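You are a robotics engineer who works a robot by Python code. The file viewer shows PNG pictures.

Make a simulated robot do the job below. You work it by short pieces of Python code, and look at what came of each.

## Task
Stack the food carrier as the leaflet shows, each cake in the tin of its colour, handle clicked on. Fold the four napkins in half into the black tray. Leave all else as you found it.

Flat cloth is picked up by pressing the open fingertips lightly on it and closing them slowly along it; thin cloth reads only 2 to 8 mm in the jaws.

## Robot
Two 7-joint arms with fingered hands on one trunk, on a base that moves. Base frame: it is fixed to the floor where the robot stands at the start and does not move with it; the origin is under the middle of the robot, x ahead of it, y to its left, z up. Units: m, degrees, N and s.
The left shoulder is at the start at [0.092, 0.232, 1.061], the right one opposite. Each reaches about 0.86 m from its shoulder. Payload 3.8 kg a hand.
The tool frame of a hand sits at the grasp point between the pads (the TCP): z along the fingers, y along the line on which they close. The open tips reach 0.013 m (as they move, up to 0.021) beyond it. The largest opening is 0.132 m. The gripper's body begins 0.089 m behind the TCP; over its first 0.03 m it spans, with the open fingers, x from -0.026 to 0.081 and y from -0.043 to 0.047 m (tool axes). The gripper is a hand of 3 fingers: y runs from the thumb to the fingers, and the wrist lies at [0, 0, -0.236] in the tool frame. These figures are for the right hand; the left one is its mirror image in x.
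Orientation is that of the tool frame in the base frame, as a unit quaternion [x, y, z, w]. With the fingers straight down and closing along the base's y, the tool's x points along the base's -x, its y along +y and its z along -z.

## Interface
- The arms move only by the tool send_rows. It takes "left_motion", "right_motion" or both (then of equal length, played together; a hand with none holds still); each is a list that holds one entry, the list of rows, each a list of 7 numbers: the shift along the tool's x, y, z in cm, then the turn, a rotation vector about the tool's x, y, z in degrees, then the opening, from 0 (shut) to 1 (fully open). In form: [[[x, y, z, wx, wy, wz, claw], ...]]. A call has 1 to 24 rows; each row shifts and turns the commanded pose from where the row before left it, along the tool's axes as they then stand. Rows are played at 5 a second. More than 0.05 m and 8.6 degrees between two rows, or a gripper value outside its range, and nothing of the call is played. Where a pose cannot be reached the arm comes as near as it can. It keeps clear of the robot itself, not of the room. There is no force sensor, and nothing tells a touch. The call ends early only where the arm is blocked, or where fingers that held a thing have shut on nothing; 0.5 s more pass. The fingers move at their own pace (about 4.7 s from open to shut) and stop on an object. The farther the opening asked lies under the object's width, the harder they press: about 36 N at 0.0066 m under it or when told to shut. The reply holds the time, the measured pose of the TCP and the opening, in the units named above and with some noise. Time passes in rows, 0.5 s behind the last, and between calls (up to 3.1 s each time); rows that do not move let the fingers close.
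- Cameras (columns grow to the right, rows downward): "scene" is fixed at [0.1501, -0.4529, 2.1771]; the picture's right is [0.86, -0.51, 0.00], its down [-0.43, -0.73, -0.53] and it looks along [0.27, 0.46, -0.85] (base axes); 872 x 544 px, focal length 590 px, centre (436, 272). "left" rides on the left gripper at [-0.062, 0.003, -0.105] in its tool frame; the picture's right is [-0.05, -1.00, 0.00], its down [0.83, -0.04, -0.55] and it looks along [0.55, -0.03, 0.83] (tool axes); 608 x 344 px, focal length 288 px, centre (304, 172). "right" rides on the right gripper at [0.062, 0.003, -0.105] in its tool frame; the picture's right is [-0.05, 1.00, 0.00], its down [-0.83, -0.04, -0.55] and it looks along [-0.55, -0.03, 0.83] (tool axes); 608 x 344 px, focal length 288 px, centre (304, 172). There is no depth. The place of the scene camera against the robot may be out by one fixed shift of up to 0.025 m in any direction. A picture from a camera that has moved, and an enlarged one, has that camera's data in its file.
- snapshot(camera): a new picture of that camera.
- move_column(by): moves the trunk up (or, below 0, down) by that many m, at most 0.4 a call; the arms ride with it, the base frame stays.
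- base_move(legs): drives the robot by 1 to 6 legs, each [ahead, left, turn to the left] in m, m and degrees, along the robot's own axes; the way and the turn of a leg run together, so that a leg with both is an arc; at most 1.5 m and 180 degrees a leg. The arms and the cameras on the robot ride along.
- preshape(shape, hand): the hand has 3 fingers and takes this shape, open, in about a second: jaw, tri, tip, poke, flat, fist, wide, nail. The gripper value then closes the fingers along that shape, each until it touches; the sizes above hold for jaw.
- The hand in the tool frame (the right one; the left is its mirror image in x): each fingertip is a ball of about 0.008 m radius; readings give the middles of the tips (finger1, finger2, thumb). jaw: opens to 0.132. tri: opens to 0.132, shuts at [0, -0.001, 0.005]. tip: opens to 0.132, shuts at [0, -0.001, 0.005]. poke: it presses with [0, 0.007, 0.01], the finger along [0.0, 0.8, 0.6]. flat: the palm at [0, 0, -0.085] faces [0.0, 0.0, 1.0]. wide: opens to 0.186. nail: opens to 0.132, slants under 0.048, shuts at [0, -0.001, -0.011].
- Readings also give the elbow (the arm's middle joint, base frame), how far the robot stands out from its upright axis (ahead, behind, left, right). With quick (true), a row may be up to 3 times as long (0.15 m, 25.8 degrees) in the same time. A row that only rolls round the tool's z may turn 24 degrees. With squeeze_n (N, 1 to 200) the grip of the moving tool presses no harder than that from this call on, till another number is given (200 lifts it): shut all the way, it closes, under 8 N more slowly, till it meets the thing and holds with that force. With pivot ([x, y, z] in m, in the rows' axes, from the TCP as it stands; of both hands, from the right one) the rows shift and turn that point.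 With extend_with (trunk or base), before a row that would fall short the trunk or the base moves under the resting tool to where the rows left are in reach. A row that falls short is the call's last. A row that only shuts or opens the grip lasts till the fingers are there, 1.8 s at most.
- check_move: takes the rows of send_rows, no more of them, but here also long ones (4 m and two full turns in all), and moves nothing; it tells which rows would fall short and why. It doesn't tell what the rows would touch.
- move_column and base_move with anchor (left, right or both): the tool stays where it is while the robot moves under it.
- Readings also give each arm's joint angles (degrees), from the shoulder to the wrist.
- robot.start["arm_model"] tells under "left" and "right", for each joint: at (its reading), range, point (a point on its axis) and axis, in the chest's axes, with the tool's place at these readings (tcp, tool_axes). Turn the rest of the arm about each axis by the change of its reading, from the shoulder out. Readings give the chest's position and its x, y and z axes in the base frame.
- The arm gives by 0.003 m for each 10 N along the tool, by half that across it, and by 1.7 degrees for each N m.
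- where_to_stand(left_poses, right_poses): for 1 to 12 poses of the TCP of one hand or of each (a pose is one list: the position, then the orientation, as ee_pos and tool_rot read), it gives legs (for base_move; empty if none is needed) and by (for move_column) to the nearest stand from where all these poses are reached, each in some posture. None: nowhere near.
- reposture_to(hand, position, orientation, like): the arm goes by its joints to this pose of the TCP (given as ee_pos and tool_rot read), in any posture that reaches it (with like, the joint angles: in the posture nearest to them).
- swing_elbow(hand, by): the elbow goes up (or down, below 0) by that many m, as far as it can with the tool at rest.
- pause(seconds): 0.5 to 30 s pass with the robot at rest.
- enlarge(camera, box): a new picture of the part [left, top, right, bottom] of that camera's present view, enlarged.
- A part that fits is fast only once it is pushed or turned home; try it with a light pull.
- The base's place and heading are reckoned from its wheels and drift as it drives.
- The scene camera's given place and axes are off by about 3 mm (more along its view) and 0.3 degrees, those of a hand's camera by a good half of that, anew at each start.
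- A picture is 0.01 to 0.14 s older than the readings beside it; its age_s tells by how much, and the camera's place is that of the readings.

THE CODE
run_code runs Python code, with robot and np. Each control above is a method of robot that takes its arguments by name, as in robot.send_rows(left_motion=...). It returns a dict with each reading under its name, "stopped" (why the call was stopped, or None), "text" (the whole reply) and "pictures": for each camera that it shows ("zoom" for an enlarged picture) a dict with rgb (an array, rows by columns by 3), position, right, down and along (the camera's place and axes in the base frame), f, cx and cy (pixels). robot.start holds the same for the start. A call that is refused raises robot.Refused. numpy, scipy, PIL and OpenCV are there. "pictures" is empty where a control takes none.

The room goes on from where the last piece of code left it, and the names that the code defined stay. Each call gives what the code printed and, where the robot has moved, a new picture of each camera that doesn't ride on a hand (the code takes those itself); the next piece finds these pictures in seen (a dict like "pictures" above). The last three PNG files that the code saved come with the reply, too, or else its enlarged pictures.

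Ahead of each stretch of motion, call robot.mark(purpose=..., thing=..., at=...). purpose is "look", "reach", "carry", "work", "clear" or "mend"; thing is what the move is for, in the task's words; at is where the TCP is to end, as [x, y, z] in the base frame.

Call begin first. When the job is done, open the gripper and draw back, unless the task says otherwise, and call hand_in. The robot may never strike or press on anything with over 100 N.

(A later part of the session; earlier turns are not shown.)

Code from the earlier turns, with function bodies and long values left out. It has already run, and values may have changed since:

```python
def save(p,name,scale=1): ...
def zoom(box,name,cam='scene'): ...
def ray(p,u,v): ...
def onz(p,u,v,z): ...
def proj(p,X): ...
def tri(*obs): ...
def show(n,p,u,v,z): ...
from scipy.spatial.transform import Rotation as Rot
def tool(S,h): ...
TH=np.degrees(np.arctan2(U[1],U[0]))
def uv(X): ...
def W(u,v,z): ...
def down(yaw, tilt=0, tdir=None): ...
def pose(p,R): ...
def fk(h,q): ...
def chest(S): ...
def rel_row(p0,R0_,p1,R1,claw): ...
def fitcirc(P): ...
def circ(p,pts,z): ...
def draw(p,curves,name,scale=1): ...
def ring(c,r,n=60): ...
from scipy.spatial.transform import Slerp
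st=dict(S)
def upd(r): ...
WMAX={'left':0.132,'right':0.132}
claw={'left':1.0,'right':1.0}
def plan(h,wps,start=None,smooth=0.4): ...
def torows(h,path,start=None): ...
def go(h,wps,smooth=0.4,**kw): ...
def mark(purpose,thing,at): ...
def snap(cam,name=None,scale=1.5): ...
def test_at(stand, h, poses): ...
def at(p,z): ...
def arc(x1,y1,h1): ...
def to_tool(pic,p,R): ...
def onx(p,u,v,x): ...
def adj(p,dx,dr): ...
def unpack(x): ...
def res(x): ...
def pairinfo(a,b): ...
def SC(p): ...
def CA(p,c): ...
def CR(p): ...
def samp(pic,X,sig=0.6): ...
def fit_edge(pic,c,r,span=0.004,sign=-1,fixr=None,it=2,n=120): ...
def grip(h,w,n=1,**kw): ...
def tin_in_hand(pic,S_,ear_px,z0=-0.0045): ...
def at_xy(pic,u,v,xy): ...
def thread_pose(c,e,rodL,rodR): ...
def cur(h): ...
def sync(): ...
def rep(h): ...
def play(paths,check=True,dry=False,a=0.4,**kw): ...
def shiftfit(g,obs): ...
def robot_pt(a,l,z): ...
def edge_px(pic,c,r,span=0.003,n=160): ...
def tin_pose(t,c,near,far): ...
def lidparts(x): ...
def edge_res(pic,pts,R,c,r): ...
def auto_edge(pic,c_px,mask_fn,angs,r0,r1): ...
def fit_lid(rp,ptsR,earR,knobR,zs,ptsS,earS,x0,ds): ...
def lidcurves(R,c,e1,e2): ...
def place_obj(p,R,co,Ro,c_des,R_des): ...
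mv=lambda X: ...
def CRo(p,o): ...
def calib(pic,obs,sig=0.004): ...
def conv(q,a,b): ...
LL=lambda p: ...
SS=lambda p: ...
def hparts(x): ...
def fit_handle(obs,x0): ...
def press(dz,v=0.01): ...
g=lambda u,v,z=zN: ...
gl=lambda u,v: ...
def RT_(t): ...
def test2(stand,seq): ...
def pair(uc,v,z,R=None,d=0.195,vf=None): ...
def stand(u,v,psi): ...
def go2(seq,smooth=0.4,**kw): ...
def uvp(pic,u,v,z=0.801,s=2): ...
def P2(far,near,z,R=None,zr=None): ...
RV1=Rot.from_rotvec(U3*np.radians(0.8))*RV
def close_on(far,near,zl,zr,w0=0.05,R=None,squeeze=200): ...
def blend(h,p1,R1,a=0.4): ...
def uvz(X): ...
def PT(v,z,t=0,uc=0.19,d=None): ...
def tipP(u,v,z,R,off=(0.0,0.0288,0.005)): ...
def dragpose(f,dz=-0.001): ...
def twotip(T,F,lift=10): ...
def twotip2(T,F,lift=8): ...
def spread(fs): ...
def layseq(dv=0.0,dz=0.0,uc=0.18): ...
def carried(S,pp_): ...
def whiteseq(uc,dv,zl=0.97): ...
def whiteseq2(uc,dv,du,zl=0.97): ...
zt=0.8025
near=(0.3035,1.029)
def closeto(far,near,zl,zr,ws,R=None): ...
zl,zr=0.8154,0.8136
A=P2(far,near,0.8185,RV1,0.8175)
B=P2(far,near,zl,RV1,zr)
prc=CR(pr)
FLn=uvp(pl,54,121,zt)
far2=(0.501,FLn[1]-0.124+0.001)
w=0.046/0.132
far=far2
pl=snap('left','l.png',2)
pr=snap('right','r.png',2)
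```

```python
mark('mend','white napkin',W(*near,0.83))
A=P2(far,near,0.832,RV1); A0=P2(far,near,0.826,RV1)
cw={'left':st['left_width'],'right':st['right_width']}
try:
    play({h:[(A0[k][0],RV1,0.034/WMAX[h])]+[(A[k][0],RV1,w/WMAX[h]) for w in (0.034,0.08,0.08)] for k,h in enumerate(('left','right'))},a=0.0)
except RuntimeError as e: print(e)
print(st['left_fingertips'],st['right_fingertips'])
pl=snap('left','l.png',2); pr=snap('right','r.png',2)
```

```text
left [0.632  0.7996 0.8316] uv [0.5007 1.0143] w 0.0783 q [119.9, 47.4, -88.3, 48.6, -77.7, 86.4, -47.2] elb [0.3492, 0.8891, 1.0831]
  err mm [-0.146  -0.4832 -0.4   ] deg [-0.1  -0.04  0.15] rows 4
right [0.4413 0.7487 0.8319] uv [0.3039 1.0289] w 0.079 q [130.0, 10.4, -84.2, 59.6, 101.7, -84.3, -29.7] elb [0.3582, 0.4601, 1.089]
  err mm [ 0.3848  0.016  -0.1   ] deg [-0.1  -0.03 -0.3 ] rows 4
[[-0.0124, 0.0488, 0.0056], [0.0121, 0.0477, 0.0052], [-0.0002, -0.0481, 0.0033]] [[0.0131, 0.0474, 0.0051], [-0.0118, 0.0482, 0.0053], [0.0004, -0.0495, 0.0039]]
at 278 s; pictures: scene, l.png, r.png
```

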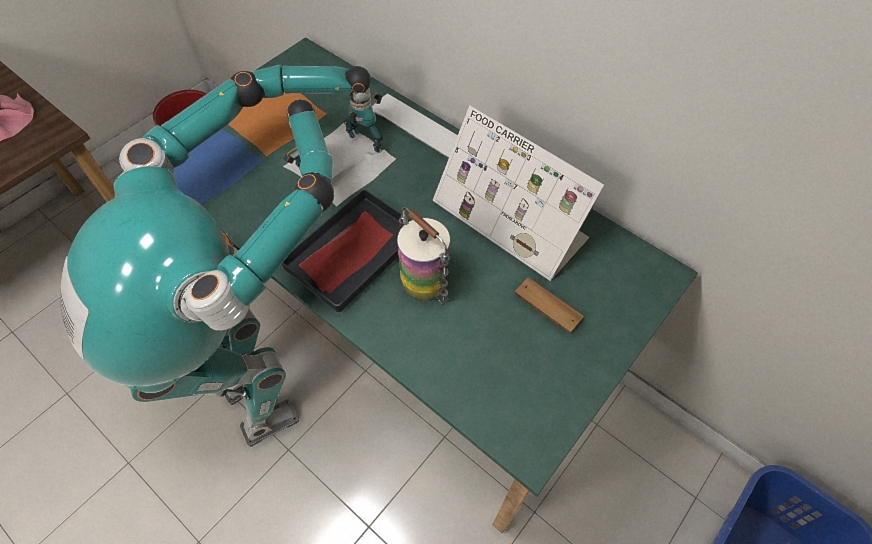

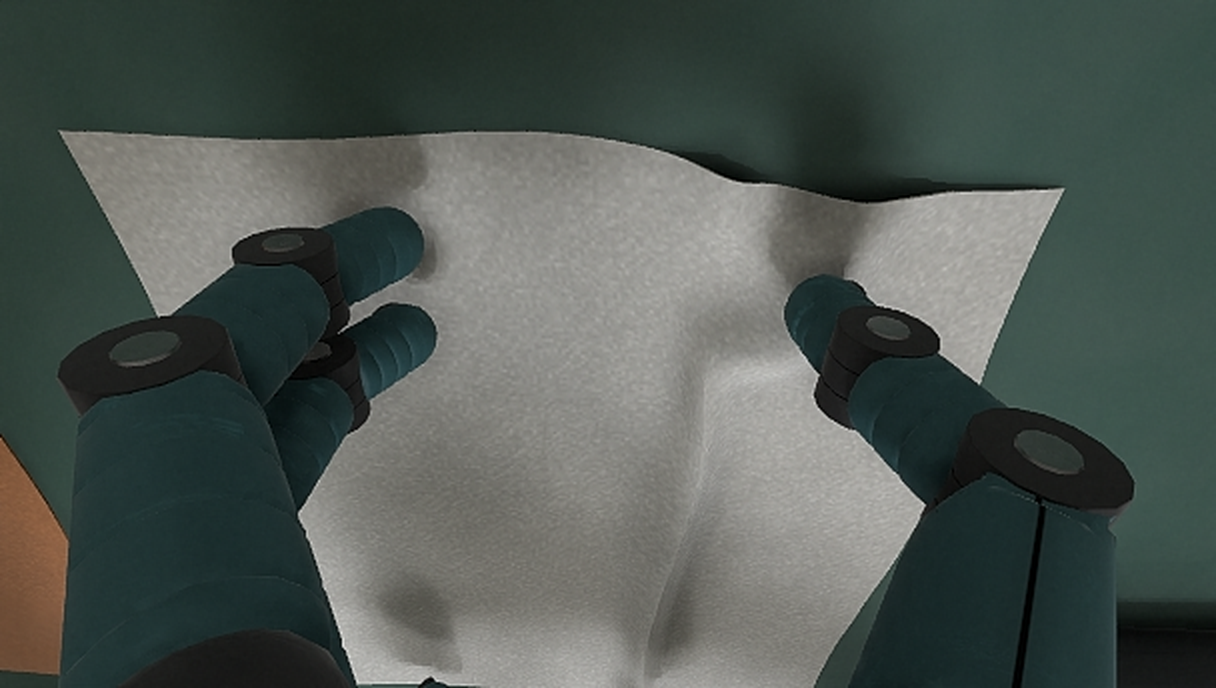

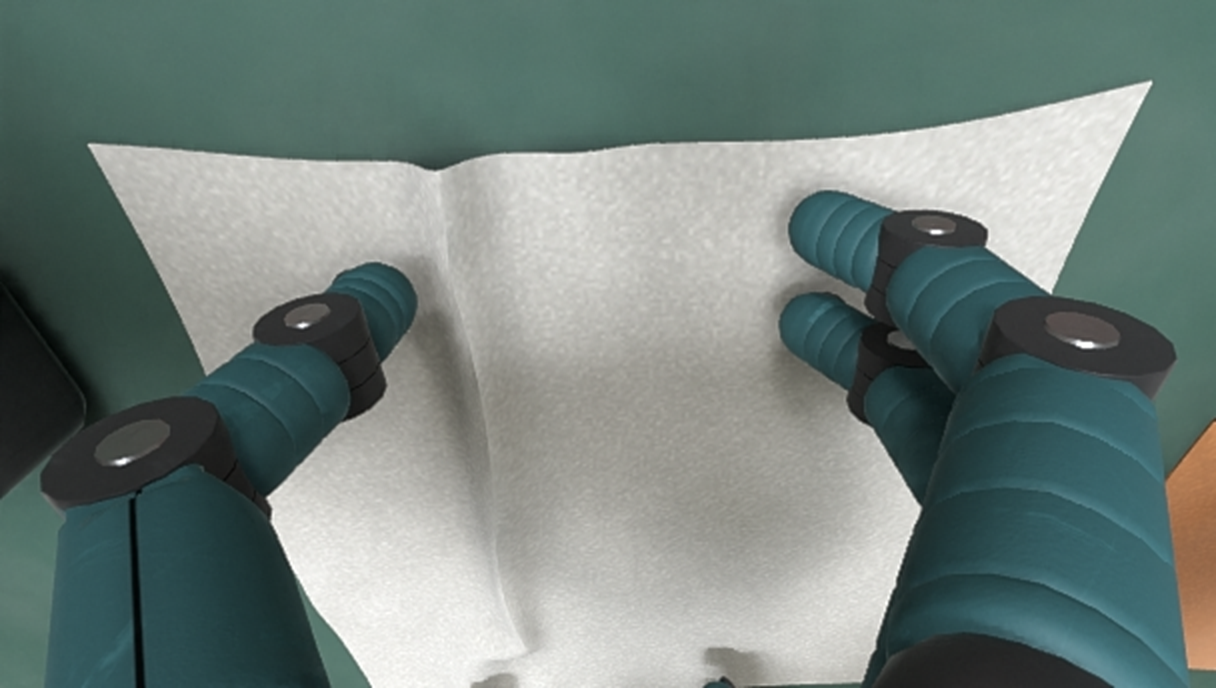

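```python
prc=CR(pr)
FL=uvp(pl,58,130,zt); FR=uvp(pl,1065,188,zt); NR=uvp(prc,87,143,zt); NL=uvp(prc,1152,81,zt)
print(FL,FR,FL[1]-FR[1],NL,NR,NL[1]-NR[1])
print('far sides',uvp(pl,130,262,zt),uvp(pl,1020,280,zt),'near sides',uvp(prc,165,275,zt),uvp(prc,1060,265,zt))
print('ruck near',uvp(prc,440,170,0.81),uvp(prc,470,340,0.81),'far',uvp(pl,870,202,0.81),uvp(pl,745,182,0.808),uvp(pl,705,385,0.812),uvp(pl,780,365,0.812))
```

```text
[0.523  1.1411] [0.5227 0.9089] 0.23218427589723833 [0.2709 1.1467] [0.2698 0.9115] 0.23518771903366686
far sides [0.4902 1.1381] [0.4986 0.9086] near sides [0.3031 0.9132] [0.3142 1.1432]
ruck near [0.2785 0.992 ] [0.323  0.9902] far [0.5193 0.9567] [0.5216 0.9851] [0.4669 0.9866] [0.4747 0.9678]
at 278 s; pictures: none, as the robot has not moved
```

```python
far=(0.499,1.0195); near=(0.3035,1.0285); zl,zr=0.8163,0.8146
mark('work','white napkin',W(*near,zr))
go2([(P2(far,near,0.822,RV1,0.821),None,0.05),(P2(far,near,zl,RV1,zr),None,0.025)],smooth=0.2,a=0.0)
try: closeto(far,near,zl,zr,list(np.arange(0.0768,0.055,-0.0032)))
except RuntimeError as e: print(e)
pl=snap('left','l.png',2); pr=snap('right','r.png',2)
```

```text
left [0.6287 0.8038 0.8175] uv [0.499  1.0193] w 0.0783 q [118.5, 48.5, -88.4, 50.7, -78.1, 84.7, -46.5] elb [0.347, 0.896, 1.077]
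  err mm [ 0.0246 -0.1707  1.2   ] deg [-0.08 -0.15  0.15] rows 4
right [0.4408 0.7486 0.8164] uv [0.3034 1.029 ] w 0.0788 q [128.4, 10.1, -84.7, 59.9, 100.6, -83.1, -29.4] elb [0.3601, 0.4589, 1.0789]
  err mm [-0.2796  0.3882  1.8   ] deg [ 0.02 -0.01 -0.3 ] rows 4
left [0.6287 0.8035 0.8177] uv [0.4989 1.019 ] w 0.058 q [118.5, 48.5, -88.3, 50.7, -78.0, 84.6, -46.6] elb [0.347, 0.8969, 1.0771]
  err mm [ 0.0246 -0.4707  1.4   ] deg [-0.3  -0.19  0.15] rows 7
right [0.4405 0.7493 0.8157] uv [0.3033 1.0297] w 0.0416 q [128.3, 10.2, -84.6, 60.0, 100.4, -82.9, -29.9] elb [0.3601, 0.4589, 1.0789]
  err mm [-0.5796  1.0882  1.1   ] deg [0.13 0.   0.15] rows 7
[[-0.0115, 0.036, 0.005], [0.0124, 0.0362, 0.0052], [0.0001, -0.0378, 0.0035]] [[0.0114, 0.0291, 0.0052], [-0.0124, 0.027, 0.0045], [-0.0001, -0.0256, 0.0024]]
at 283 s; pictures: scene, l.png, r.png
```

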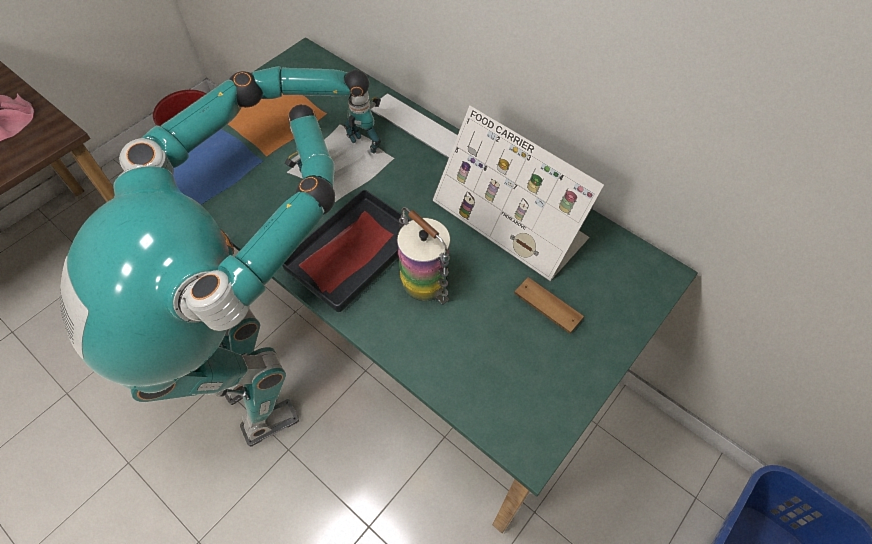

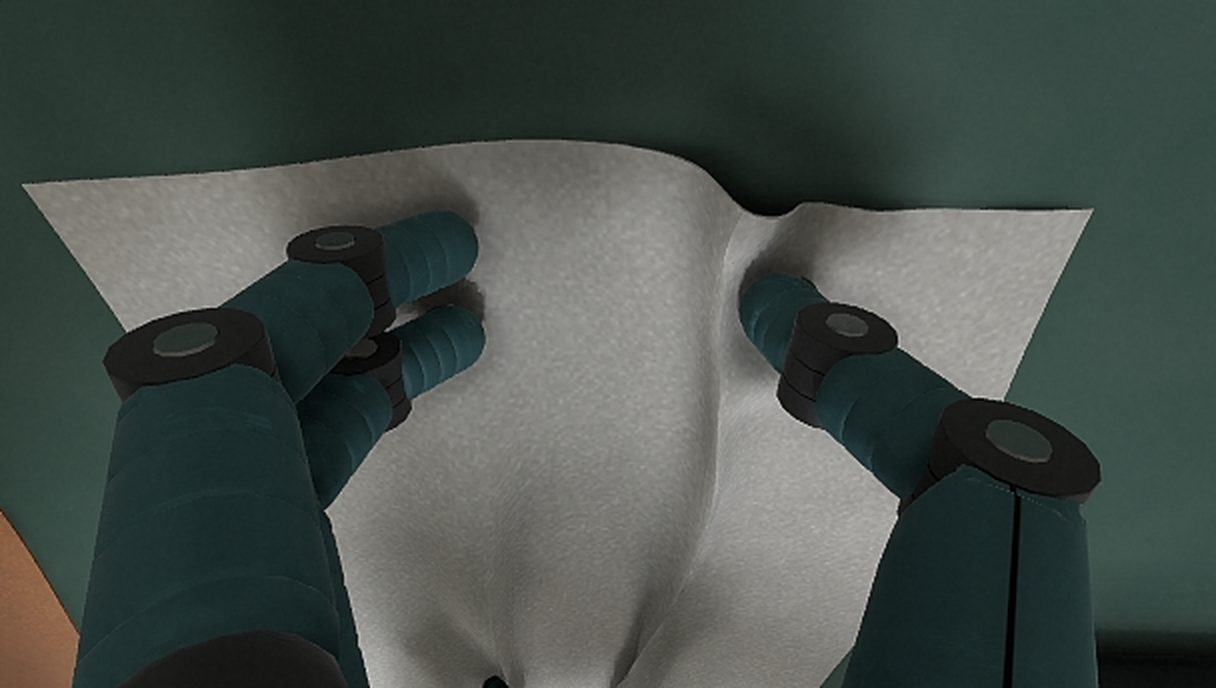

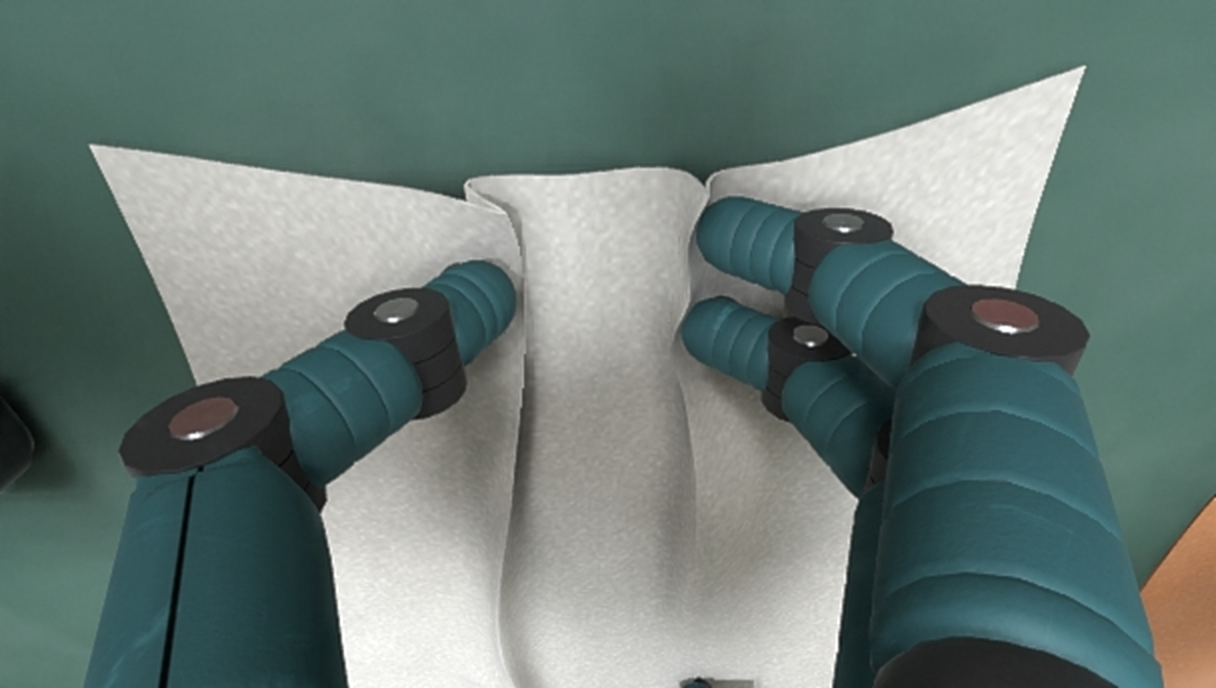

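```python
prc=CR(pr)
FL=uvp(pl,22,184,zt); FR=uvp(pl,1093,209,zt); NR=uvp(prc,89,144,zt); NL=uvp(prc,1086,66,zt)
print(FL,FR,NL,NR)
def tips(h):
    p,R=tool(st,h); return [uvz(p+R.apply(t)) for t in st[h+'_fingertips']]
for h in ('left','right'): print(h,tips(h))
print('far sides',uvp(pl,100,295,zt),uvp(pl,1045,305,zt),'near sides',uvp(prc,150,275,zt),uvp(prc,1025,255,zt))
z=zoom([270,110,420,215],'z1.png'); z2=zoom([210,60,400,200],'z2.png','right')
```

```text
[0.5132 1.1452] [0.5203 0.9157] [0.263  1.1205] [0.267  0.9272]
left [array([0.5103, 1.0551, 0.813 ]), array([0.4864, 1.0553, 0.8128]), array([0.4989, 0.9813, 0.8139])]
right [array([0.2918, 1.0589, 0.811 ]), array([0.3156, 1.0568, 0.8116]), array([0.3035, 1.0042, 0.8129])]
far sides [0.4865 1.1403] [0.4966 0.9148] near sides [0.2957 0.9252] [0.3019 1.1225]
at 283 s; pictures: z1.png, z2.png
```

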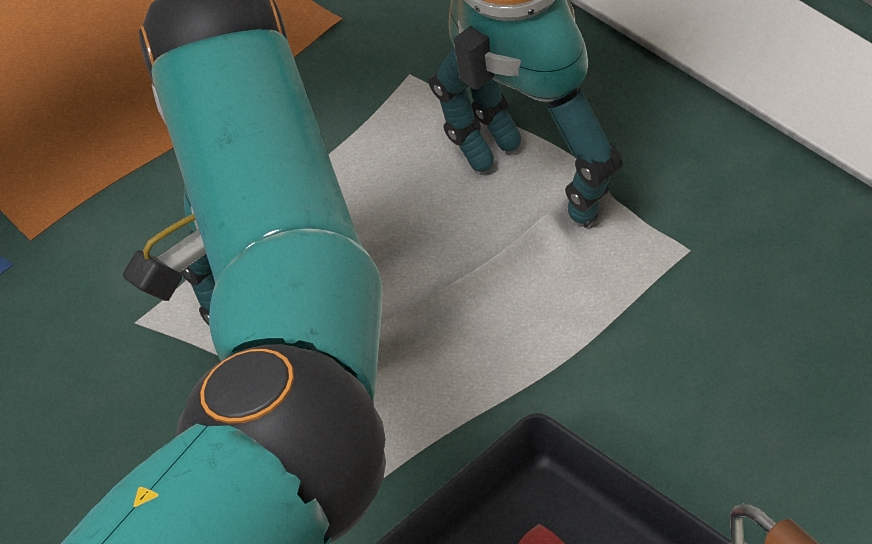

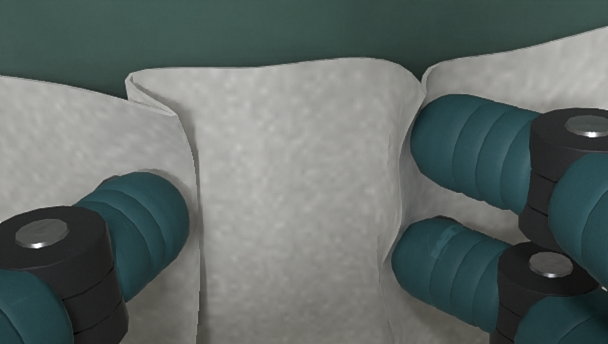

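```python
mark('mend','white napkin',W(*near,zr))
n=11
wl=np.linspace(0.0615,0.094,n); wr=np.linspace(0.047,0.096,n)
B=P2(far,near,zl+0.0003,RV1,zr)
try: play({'left':[(B[0][0],RV1,w/0.132) for w in wl],'right':[(B[1][0],RV1,w/0.186) for w in wr]},a=0.0)
except RuntimeError as e: print(e)
for h in ('left','right'): print(h,tips(h))
pl=snap('left','l.png',2); pr=snap('right','r.png',2)
```

```text
left [0.6286 0.8042 0.8172] uv [0.499  1.0197] w 0.0954 q [118.5, 48.5, -88.4, 50.7, -78.1, 84.6, -46.6] elb [0.3471, 0.8971, 1.0758]
  err mm [-0.0754  0.2293  0.6   ] deg [-0.3  -0.19  0.15] rows 11
right [0.4416 0.7479 0.8159] uv [0.3039 1.028 ] w 0.098 q [128.3, 10.4, -84.6, 60.3, 100.4, -82.9, -29.8] elb [0.36, 0.4578, 1.0789]
  err mm [ 0.5204 -0.3118  1.3   ] deg [ 0.26 -0.09  0.04] rows 11
left [array([0.5112, 1.0751, 0.8118]), array([0.4874, 1.0748, 0.813 ]), array([0.4993, 0.9621, 0.8121])]
right [array([0.292 , 1.0852, 0.8124]), array([0.3158, 1.0841, 0.811 ]), array([0.3039, 0.969 , 0.8106])]
at 287 s; pictures: scene, l.png, r.png
```

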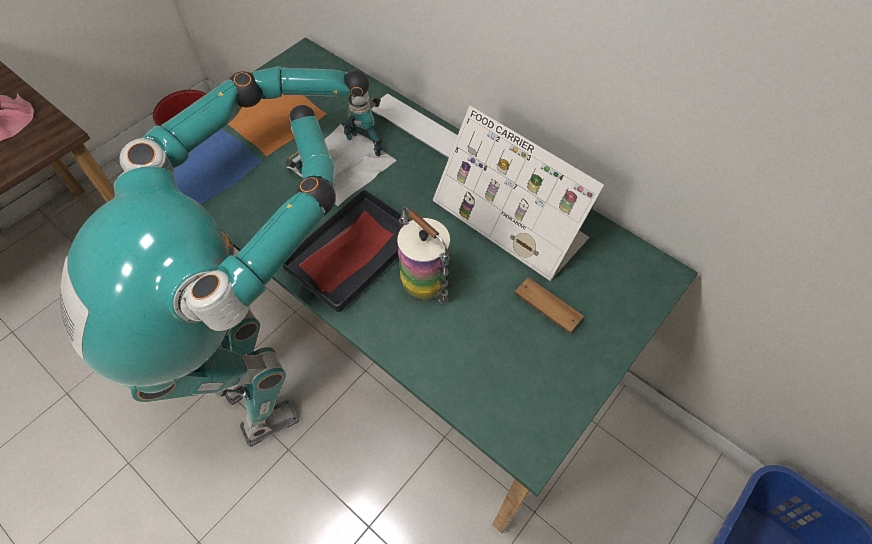

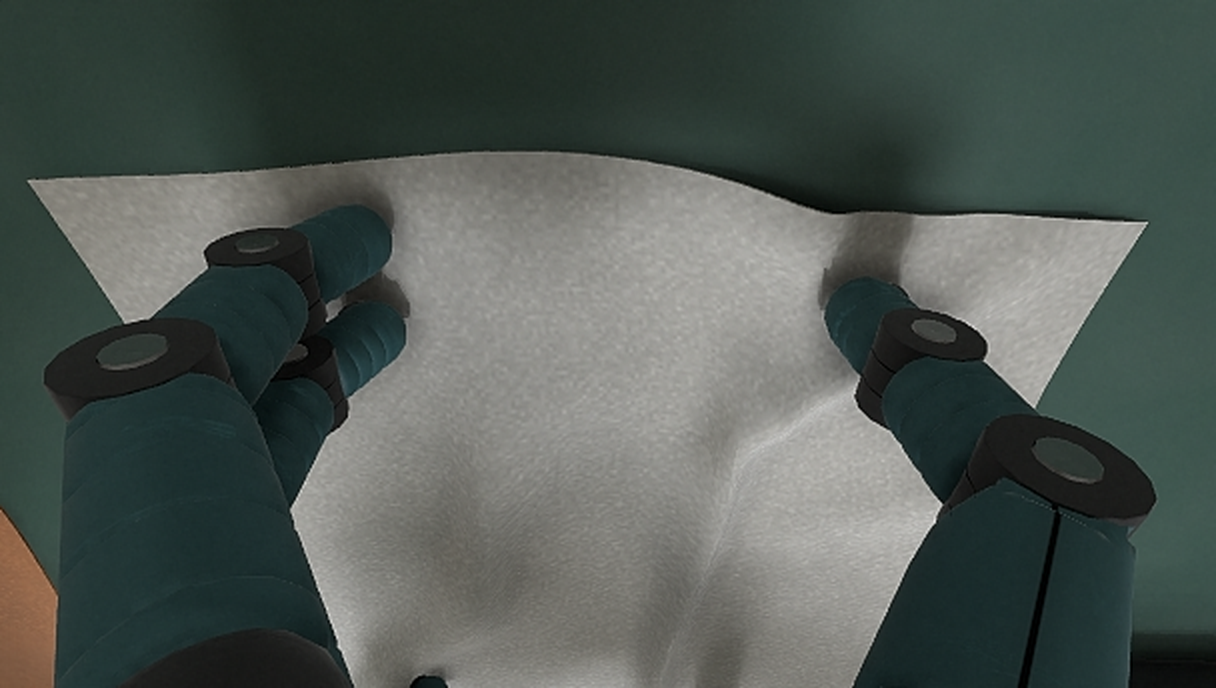

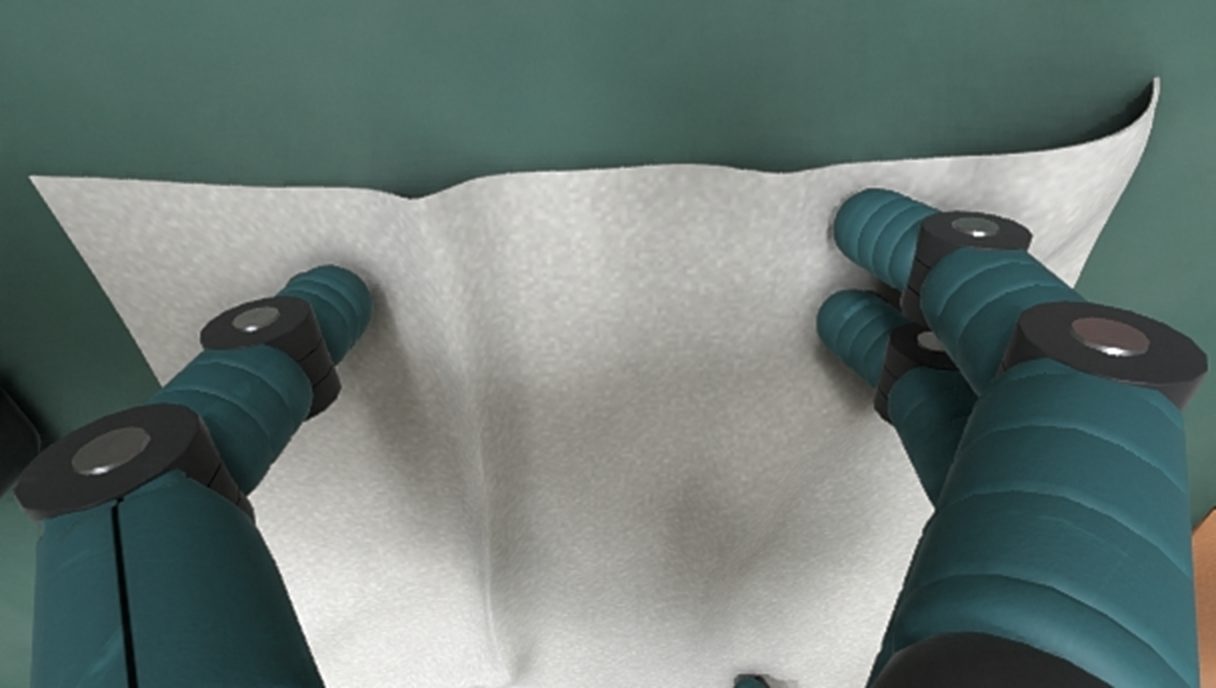

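```python
prc=CR(pr)
print('FL',uvp(pl,26,180,zt),'FR',uvp(pl,1149,222,zt),'NR',uvp(prc,29,176,zt),'NL',uvp(prc,1158,77,zt))
print('far sides',uvp(pl,100,290,zt),uvp(pl,1095,305,zt),'near sides',uvp(prc,110,300,zt),uvp(prc,1082,280,zt+0.003))
print('ruck near',uvp(prc,412,198,0.809),uvp(prc,450,280,0.809),uvp(prc,485,430,0.809),'far',uvp(pl,830,212,0.806),uvp(pl,740,450,0.81),uvp(pl,850,390,0.81))
sc=SC(snap('scene')); z=zoom([270,110,420,215],'z1.png')
```

```text
FL [0.5143 1.1444] FR [0.5188 0.9036] NR [0.2729 0.9097] NL [0.2663 1.1323]
far sides [0.4882 1.1402] [0.498  0.9045] near sides [0.3018 0.9109] [0.3078 1.1325]
ruck near [0.2796 0.9885] [0.298  0.9923] [0.341  0.9925] far [0.5183 0.9743] [0.4533 0.9823] [0.475 0.959]
at 287 s; pictures: z1.png
```

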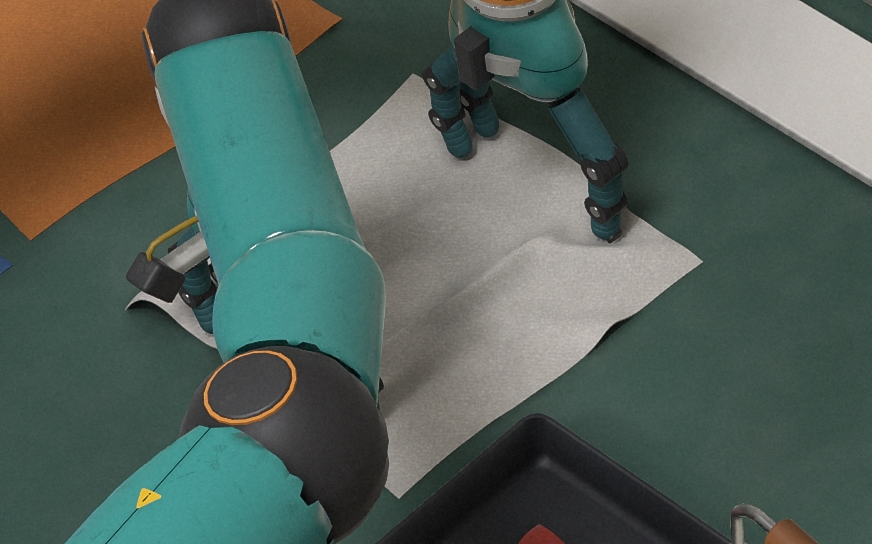

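```python
def RR(roll): return down(TH,roll,TH+90) if roll>=0 else down(TH,-roll,TH-90)   # roll>0: thumb lower
print((RR(0.8).inv()*RV1).magnitude())
def thumbP(u,v,z,R,w): return W(u,v,z)-R.apply([0,-(w/2+0.009),0.004])
mF,mN=1.0175,1.026
cfg={'left':(0.499,mF-0.029,0.8133-0.0012,RR(0.8)),'right':(0.305,mN-0.028,0.8122-0.0012,RR(3.0))}
paths={}
for h,(u,v,z,R) in cfg.items():
    pc,Rc=cur(h); c0=claw[h]; w=0.044; c=w/WMAX[h]; P=thumbP(u,v,z,R,w)
    paths[h]=[(pc+[0,0,0.008],Rc,c0),(pc+[0,0,0.018],Rc,c0),(P+[0,0,0.02],R,c),(P+[0,0,0.02],R,c)]
mark('mend','white napkin',paths['right'][-1][0])
def safe(f,*a,**k):
    try: return f(*a,**k)
    except RuntimeError as e: print('!!',e)
safe(play,paths,a=0.0)
print(st['left_width'],st['right_width'])
```

```text
1.734723475976807e-18
left [0.6287 0.8045 0.8366] uv [0.4992 1.02  ] w 0.0559 q [120.2, 48.9, -88.0, 50.5, -77.9, 86.7, -46.7] elb [0.3457, 0.8959, 1.0861]
  err mm [0.0052 0.5849 0.0676] deg [-0.08 -0.15  0.15] rows 4
right [0.4427 0.7492 0.8369] uv [0.3054 1.0289] w 0.0478 q [129.1, 12.1, -82.4, 61.3, 101.2, -83.5, -30.0] elb [0.3628, 0.4511, 1.0881]
  err mm [0.2853 0.2608 0.2831] deg [-0.04 -0.29  0.28] rows 4
0.0559 0.0478
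at 289 s; pictures: scene
```

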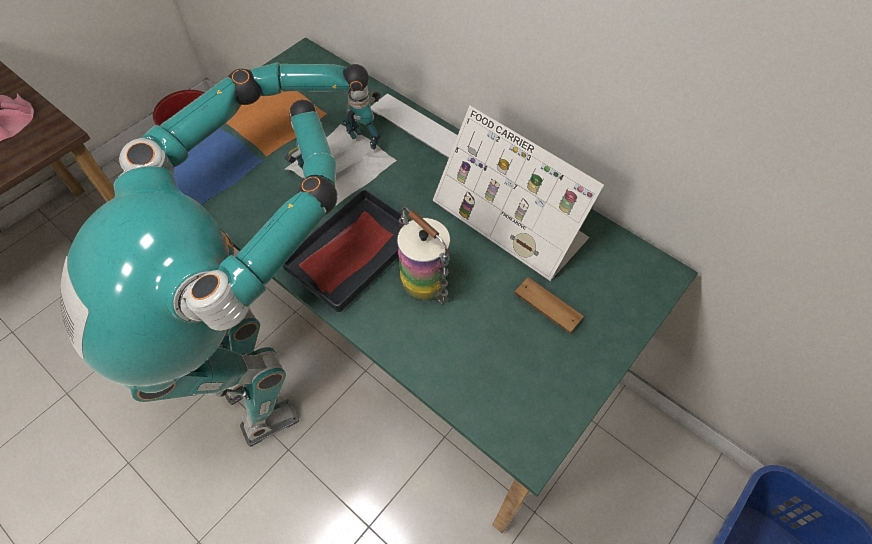

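```python
paths={}
for h,(u,v,z,R) in cfg.items():
    w=0.044; c=w/WMAX[h]; P=thumbP(u,v,z,R,w)
    pa=[(P+[0,0,0.012],R,c),(P+[0,0,0.005],R,c),(P,R,c),(P,R,c)]
    for i in range(1,5):
        w=0.044-0.0035*i; pa.append((thumbP(u,v+0.0035*i,z,R,w),R,w/WMAX[h]))
    paths[h]=pa
mark('work','white napkin',paths['right'][-1][0])
safe(play,paths,a=0.0)
for h in ('left','right'): print(h,tips(h))
pl=snap('left','l.png',2); pr=snap('right','r.png',2)
```

```text
left [0.6262 0.8112 0.8175] uv [0.499  1.0271] w 0.0294 q [118.2, 49.7, -88.2, 51.8, -78.4, 84.7, -46.6] elb [0.3441, 0.9031, 1.077]
  err mm [-0.1937  0.6732  1.0653] deg [-0.08 -0.15  0.15] rows 8
right [0.4403 0.7552 0.8167] uv [0.3051 1.0354] w 0.0234 q [128.1, 10.4, -84.3, 60.1, 101.0, -81.4, -30.1] elb [0.361, 0.4579, 1.0779]
  err mm [ 0.1893 -0.3593  0.4494] deg [-0.04 -0.29  0.28] rows 8
left [array([0.5108, 1.0503, 0.813 ]), array([0.4866, 1.0504, 0.8125]), array([0.4991, 1.0047, 0.8133])]
right [array([0.2933, 1.0534, 0.8137]), array([0.3174, 1.0534, 0.8141]), array([0.3058, 1.0185, 0.8124])]
at 291 s; pictures: scene, l.png, r.png
```

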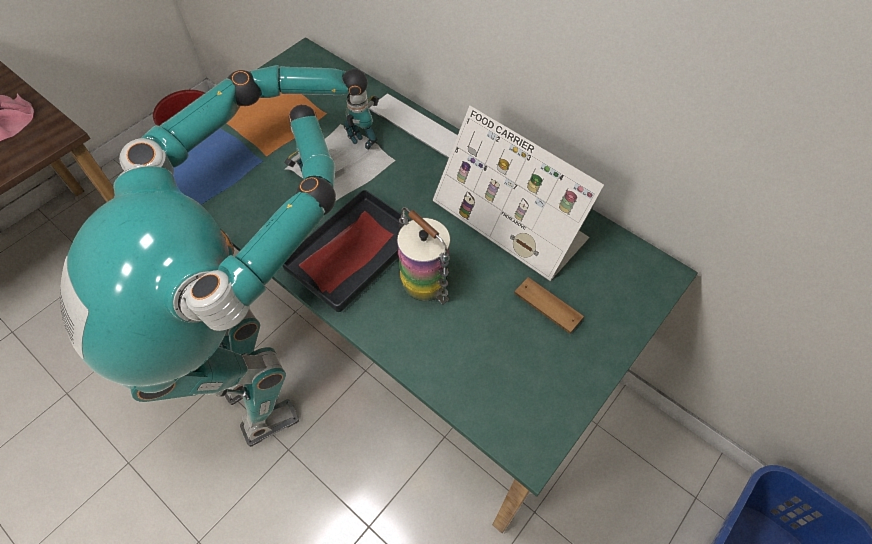

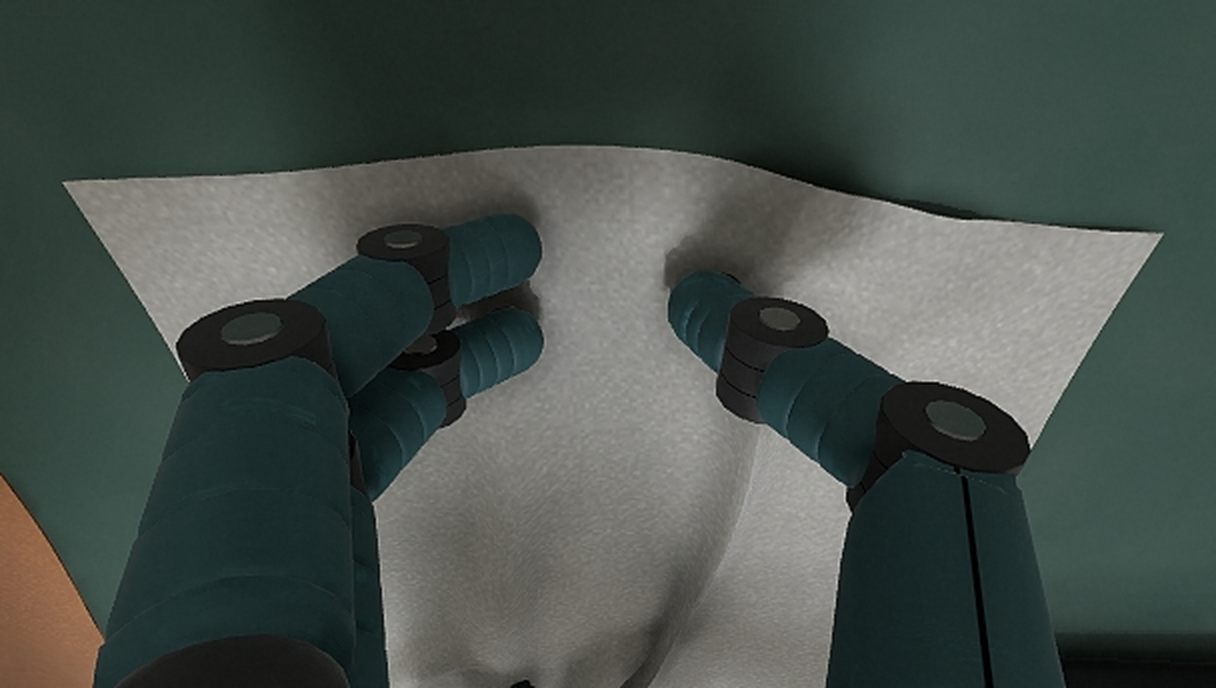

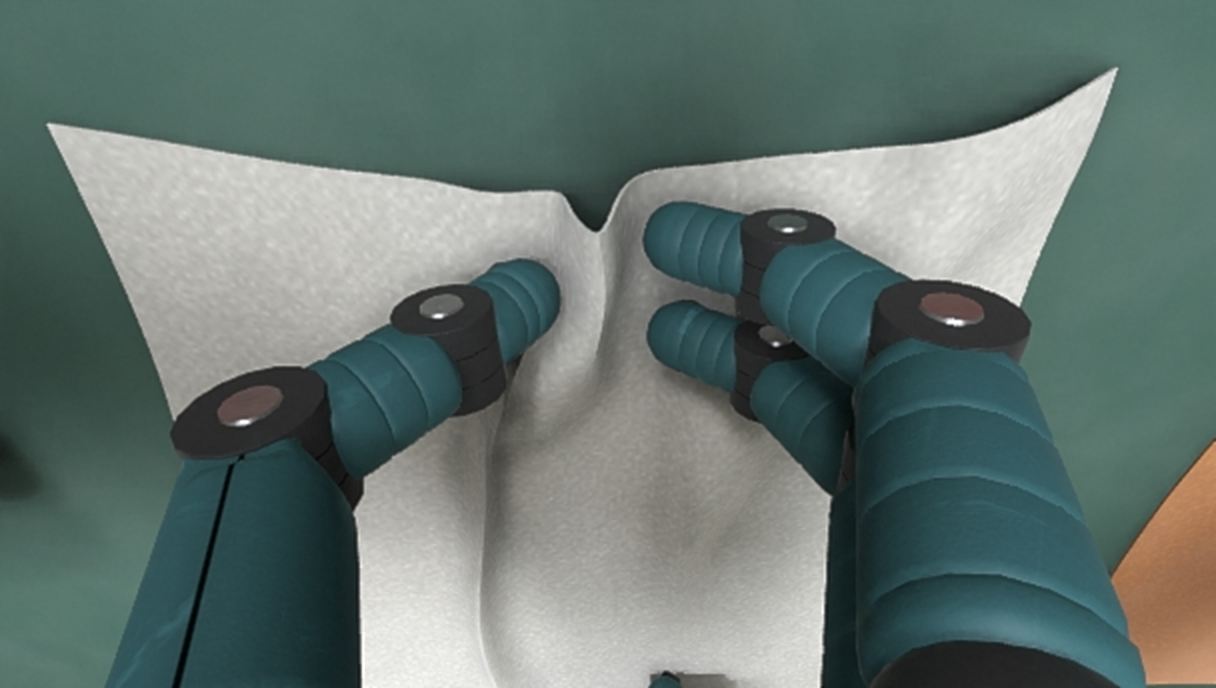

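```python
z=zoom([335,115,395,160],'z1.png'); z2=zoom([200,80,410,200],'z2.png','left')
prc=CR(pr)
print('FL',uvp(pl,62,182,zt),'FR',uvp(pl,1164,233,zt),'NR',uvp(prc,47,124,zt),'NL',uvp(prc,1117,68,zt))
print('far sides',uvp(pl,135,295,zt),uvp(pl,1120,305,zt),'near sides',uvp(prc,130,295,zt),uvp(prc,1035,275,zt+0.002))
z3=zoom([200,290,400,344],'z3.png','right')
```

```text
FL [0.5142 1.1448] FR [0.5165 0.9064] NR [0.2639 0.9299] NL [0.2659 1.1351]
far sides [0.487  1.1402] [0.4984 0.9061] near sides [0.3006 0.927 ] [0.3095 1.1335]
at 291 s; pictures: z1.png, z2.png, z3.png
```

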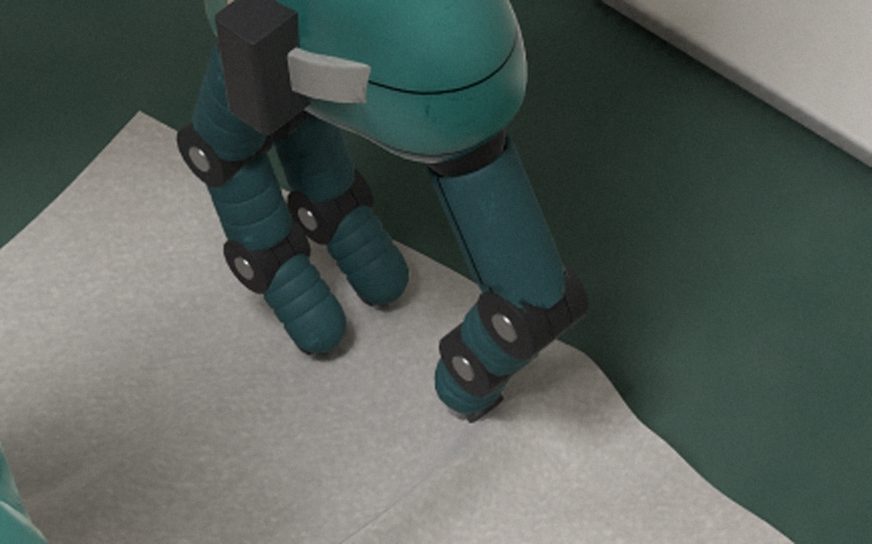

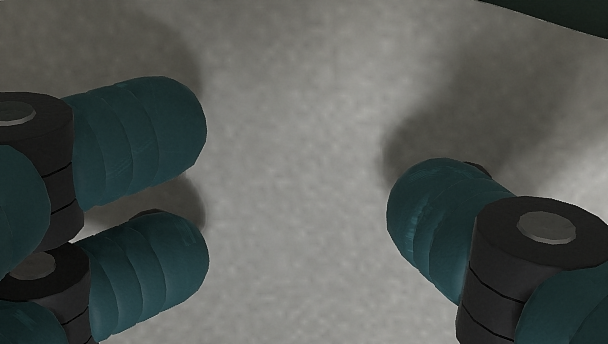

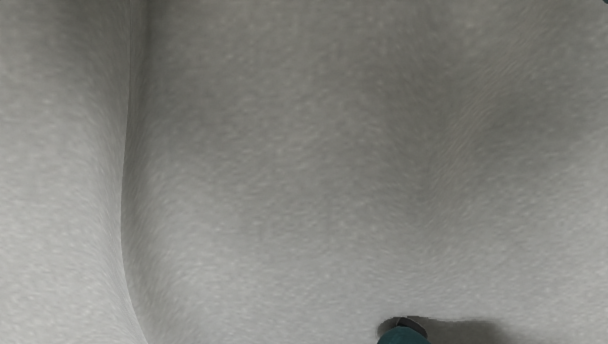

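```python
def fingP(u,v,z,R,w): return W(u,v,z)-R.apply([0,(w/2+0.008),0.0053])
wL=0.030; RL=RR(-3.0); cL=claw['left']
paL=[(fingP(0.499,1.050,0.8128,RR(-1.2),wL),RR(-1.2),cL),(fingP(0.499,1.050,0.8114,RL,wL),RL,cL)]+[(fingP(0.499,1.050-0.004*i,0.8114,RL,wL),RL,cL) for i in range(1,5)]
pR_=W(0.305,1.0357,0.8158); RRr=RR(1.5)
paR=[(pR_,RRr,w/0.186) for w in (0.02,0.0165,0.013,0,0,0)]
mark('work','white napkin',pR_)
safe(play,{'left':paL,'right':paR},a=0.0,squeeze_n=12)
for h in ('left','right'): print(h,tips(h))
pl=snap('left','l.png',2); pr=snap('right','r.png',2)
```

```text
left [0.6311 0.7968 0.8195] uv [0.4989 1.0119] w 0.0286 q [117.6, 49.5, -86.4, 51.6, -76.9, 83.2, -46.9] elb [0.344, 0.903, 1.0748]
  err mm [-0.2677  0.5653  1.6035] deg [-0.05  0.15  0.15] rows 6
right [0.4404 0.7554 0.8165] uv [0.3052 1.0355] w 0.006 q [128.5, 9.4, -84.6, 58.8, 100.9, -82.4, -30.3] elb [0.3581, 0.4633, 1.079]
  err mm [ 0.2703 -0.1048  0.7   ] deg [ 0.26 -0.1   0.26] rows 6
left [array([0.5107, 1.0348, 0.8135]), array([0.4873, 1.0333, 0.8135]), array([0.4989, 0.9884, 0.8174])]
right [array([0.2932, 1.0433, 0.8132]), array([0.3174, 1.0438, 0.8134]), array([0.3047, 1.0299, 0.8155])]
at 293 s; pictures: scene, l.png, r.png
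```

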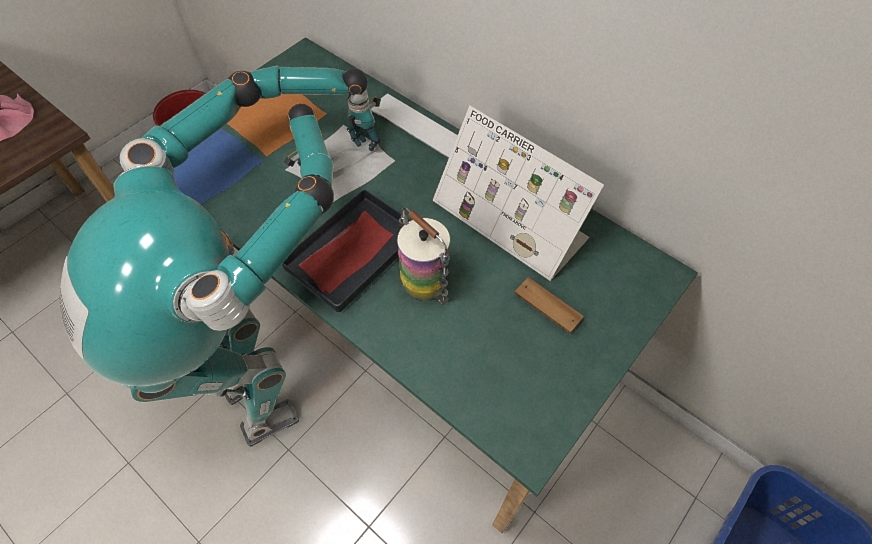

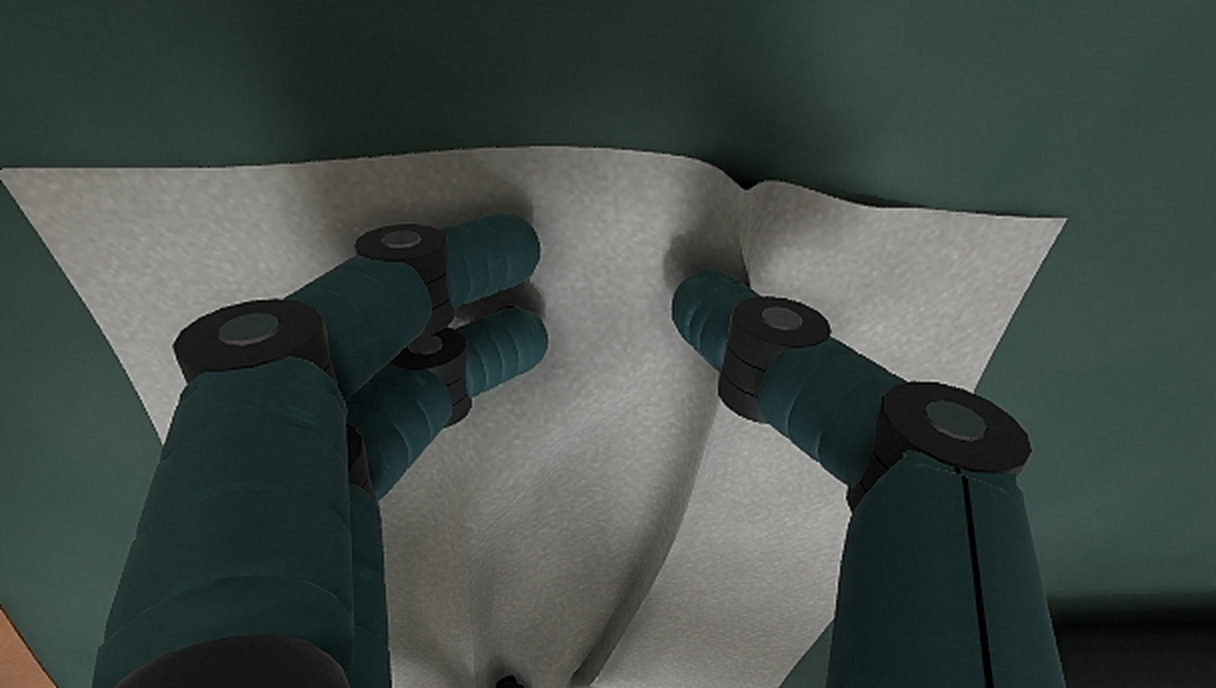

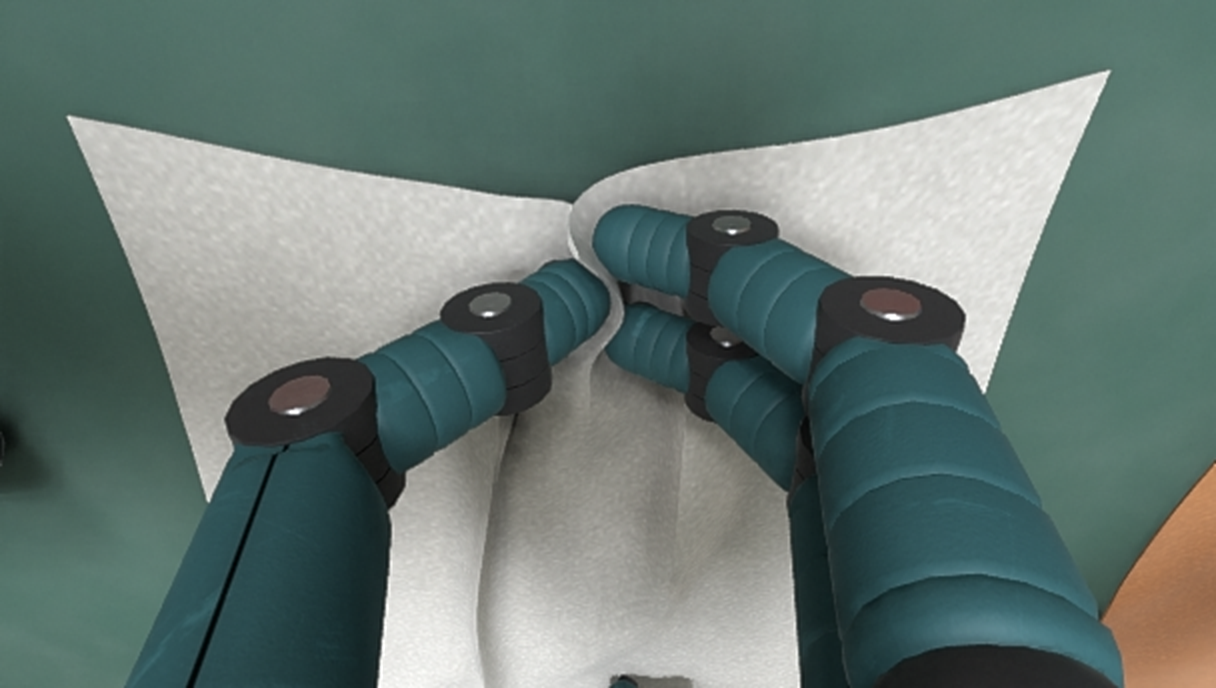

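```python
z1=zoom([205,300,305,344],'z1.png','left'); z2=zoom([262,300,362,344],'z2.png','right'); z3=zoom([340,125,390,160],'z3.png')
print(robot.start['text'][:3000] if 'text' in robot.start else robot.start.keys())
```

```text
clock: 0.0
left_ee_pos: [0.4569, 0.2207, 1.0484]
left_tool_rot: [-0.002, 1.0, -0.004, 0.001]
left_width: 0.1318
left_shape: jaw
left_fingertips: [[-0.0123, 0.0736, 0.0049], [0.0118, 0.074, 0.0046], [0.0002, -0.0754, 0.0043]]
left_joint angles: [150.9, 80.5, -90.9, 104.2, -58.6, 100.3, -33.4]
left_elbow: [0.275, 0.45, 1.214]
right_ee_pos: [0.3967, -0.1845, 1.0103]
right_tool_rot: [0.0, 1.0, 0.004, 0.002]
right_width: 0.1318
right_shape: jaw
right_fingertips: [[0.0125, 0.0731, 0.0048], [-0.0116, 0.0746, 0.0047], [-0.0004, -0.0746, 0.0039]]
right_joint angles: [140.6, 81.4, -77.0, 120.5, 121.5, -97.5, -17.5]
right_elbow: [0.2841, -0.4582, 1.1899]
trunk travel left (down, up): [-0.344, 0.137]
robot x, y, heading: [-0.0001, 0.0029, -0.0]
stands out: [0.54, 0.28, 0.52, 0.52]
chest position: [0.0479, 0.0001, 1.0434]
chest axes: [[0.8701, 0.0, -0.4928], [0.0, 1.0, 0.0], [0.4928, 0.0, 0.8701]]
at 293 s; pictures: z1.png, z2.png, z3.png
```

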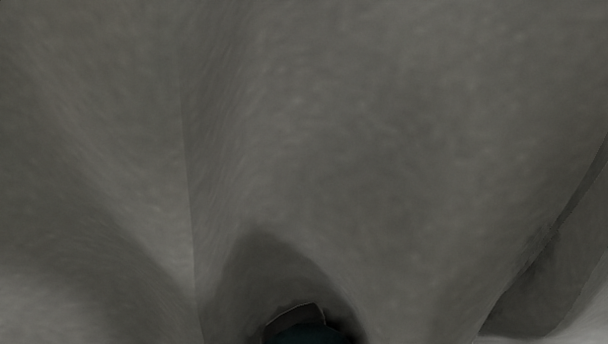

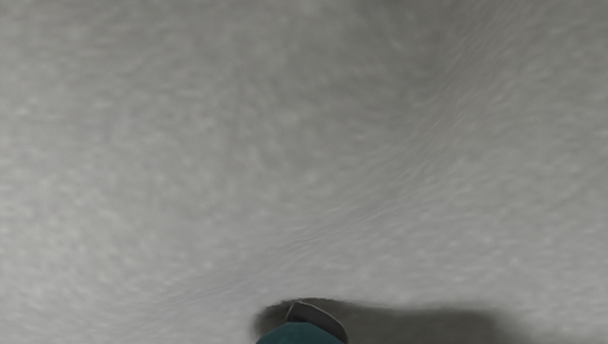

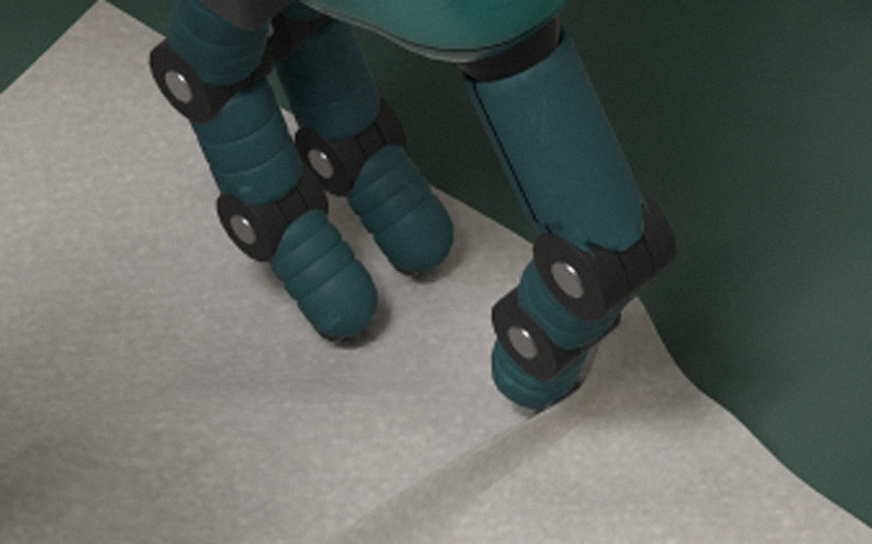

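```python
print('far sides',uvp(pl,75,290,zt),uvp(pl,1020,305,zt),'crest',uvp(pl,745,190,0.812),uvp(pl,748,280,0.813),uvp(pl,718,410,0.815))
w=0.108; R=RR(1.8); c=w/0.132
pc,Rc=cur('left'); P=thumbP(0.499,0.988,0.8105,R,w)
mark('mend','white napkin',P)
pa=[(pc+[0,0,0.01],Rc,claw['left']),(pc+[0,0,0.022],Rc,c)]
for i in range(1,9): pa.append((pc+(P-pc)*i/8+[0,0,0.024],Slerp([0,1],Rot.concatenate([Rc,R]))(i/8),c))
pa+=[(P+[0,0,0.024],R,c)]*2
safe(play,{'left':pa},a=0.0); print(st['left_width'],st['right_width'])
pl=snap('left','l.png',2)
draw(pl,[W(0.499,0.988,0.805)],'l.png',2)
```

```text
far sides [0.4908 1.1319] [0.4922 0.9058] crest [0.5225 0.9851] [0.5028 0.981 ] [0.4673 0.9824]
left [0.6181 0.8338 0.8405] uv [0.4988 1.0511] w 0.1058 q [119.6, 53.3, -87.6, 54.3, -78.7, 87.4, -47.4] elb [0.3361, 0.9191, 1.0903]
  err mm [-0.2732  0.2276  0.0231] deg [-0.16 -0.1   0.04] rows 12
0.1058 0.0036
at 295 s; pictures: scene, l.png
```

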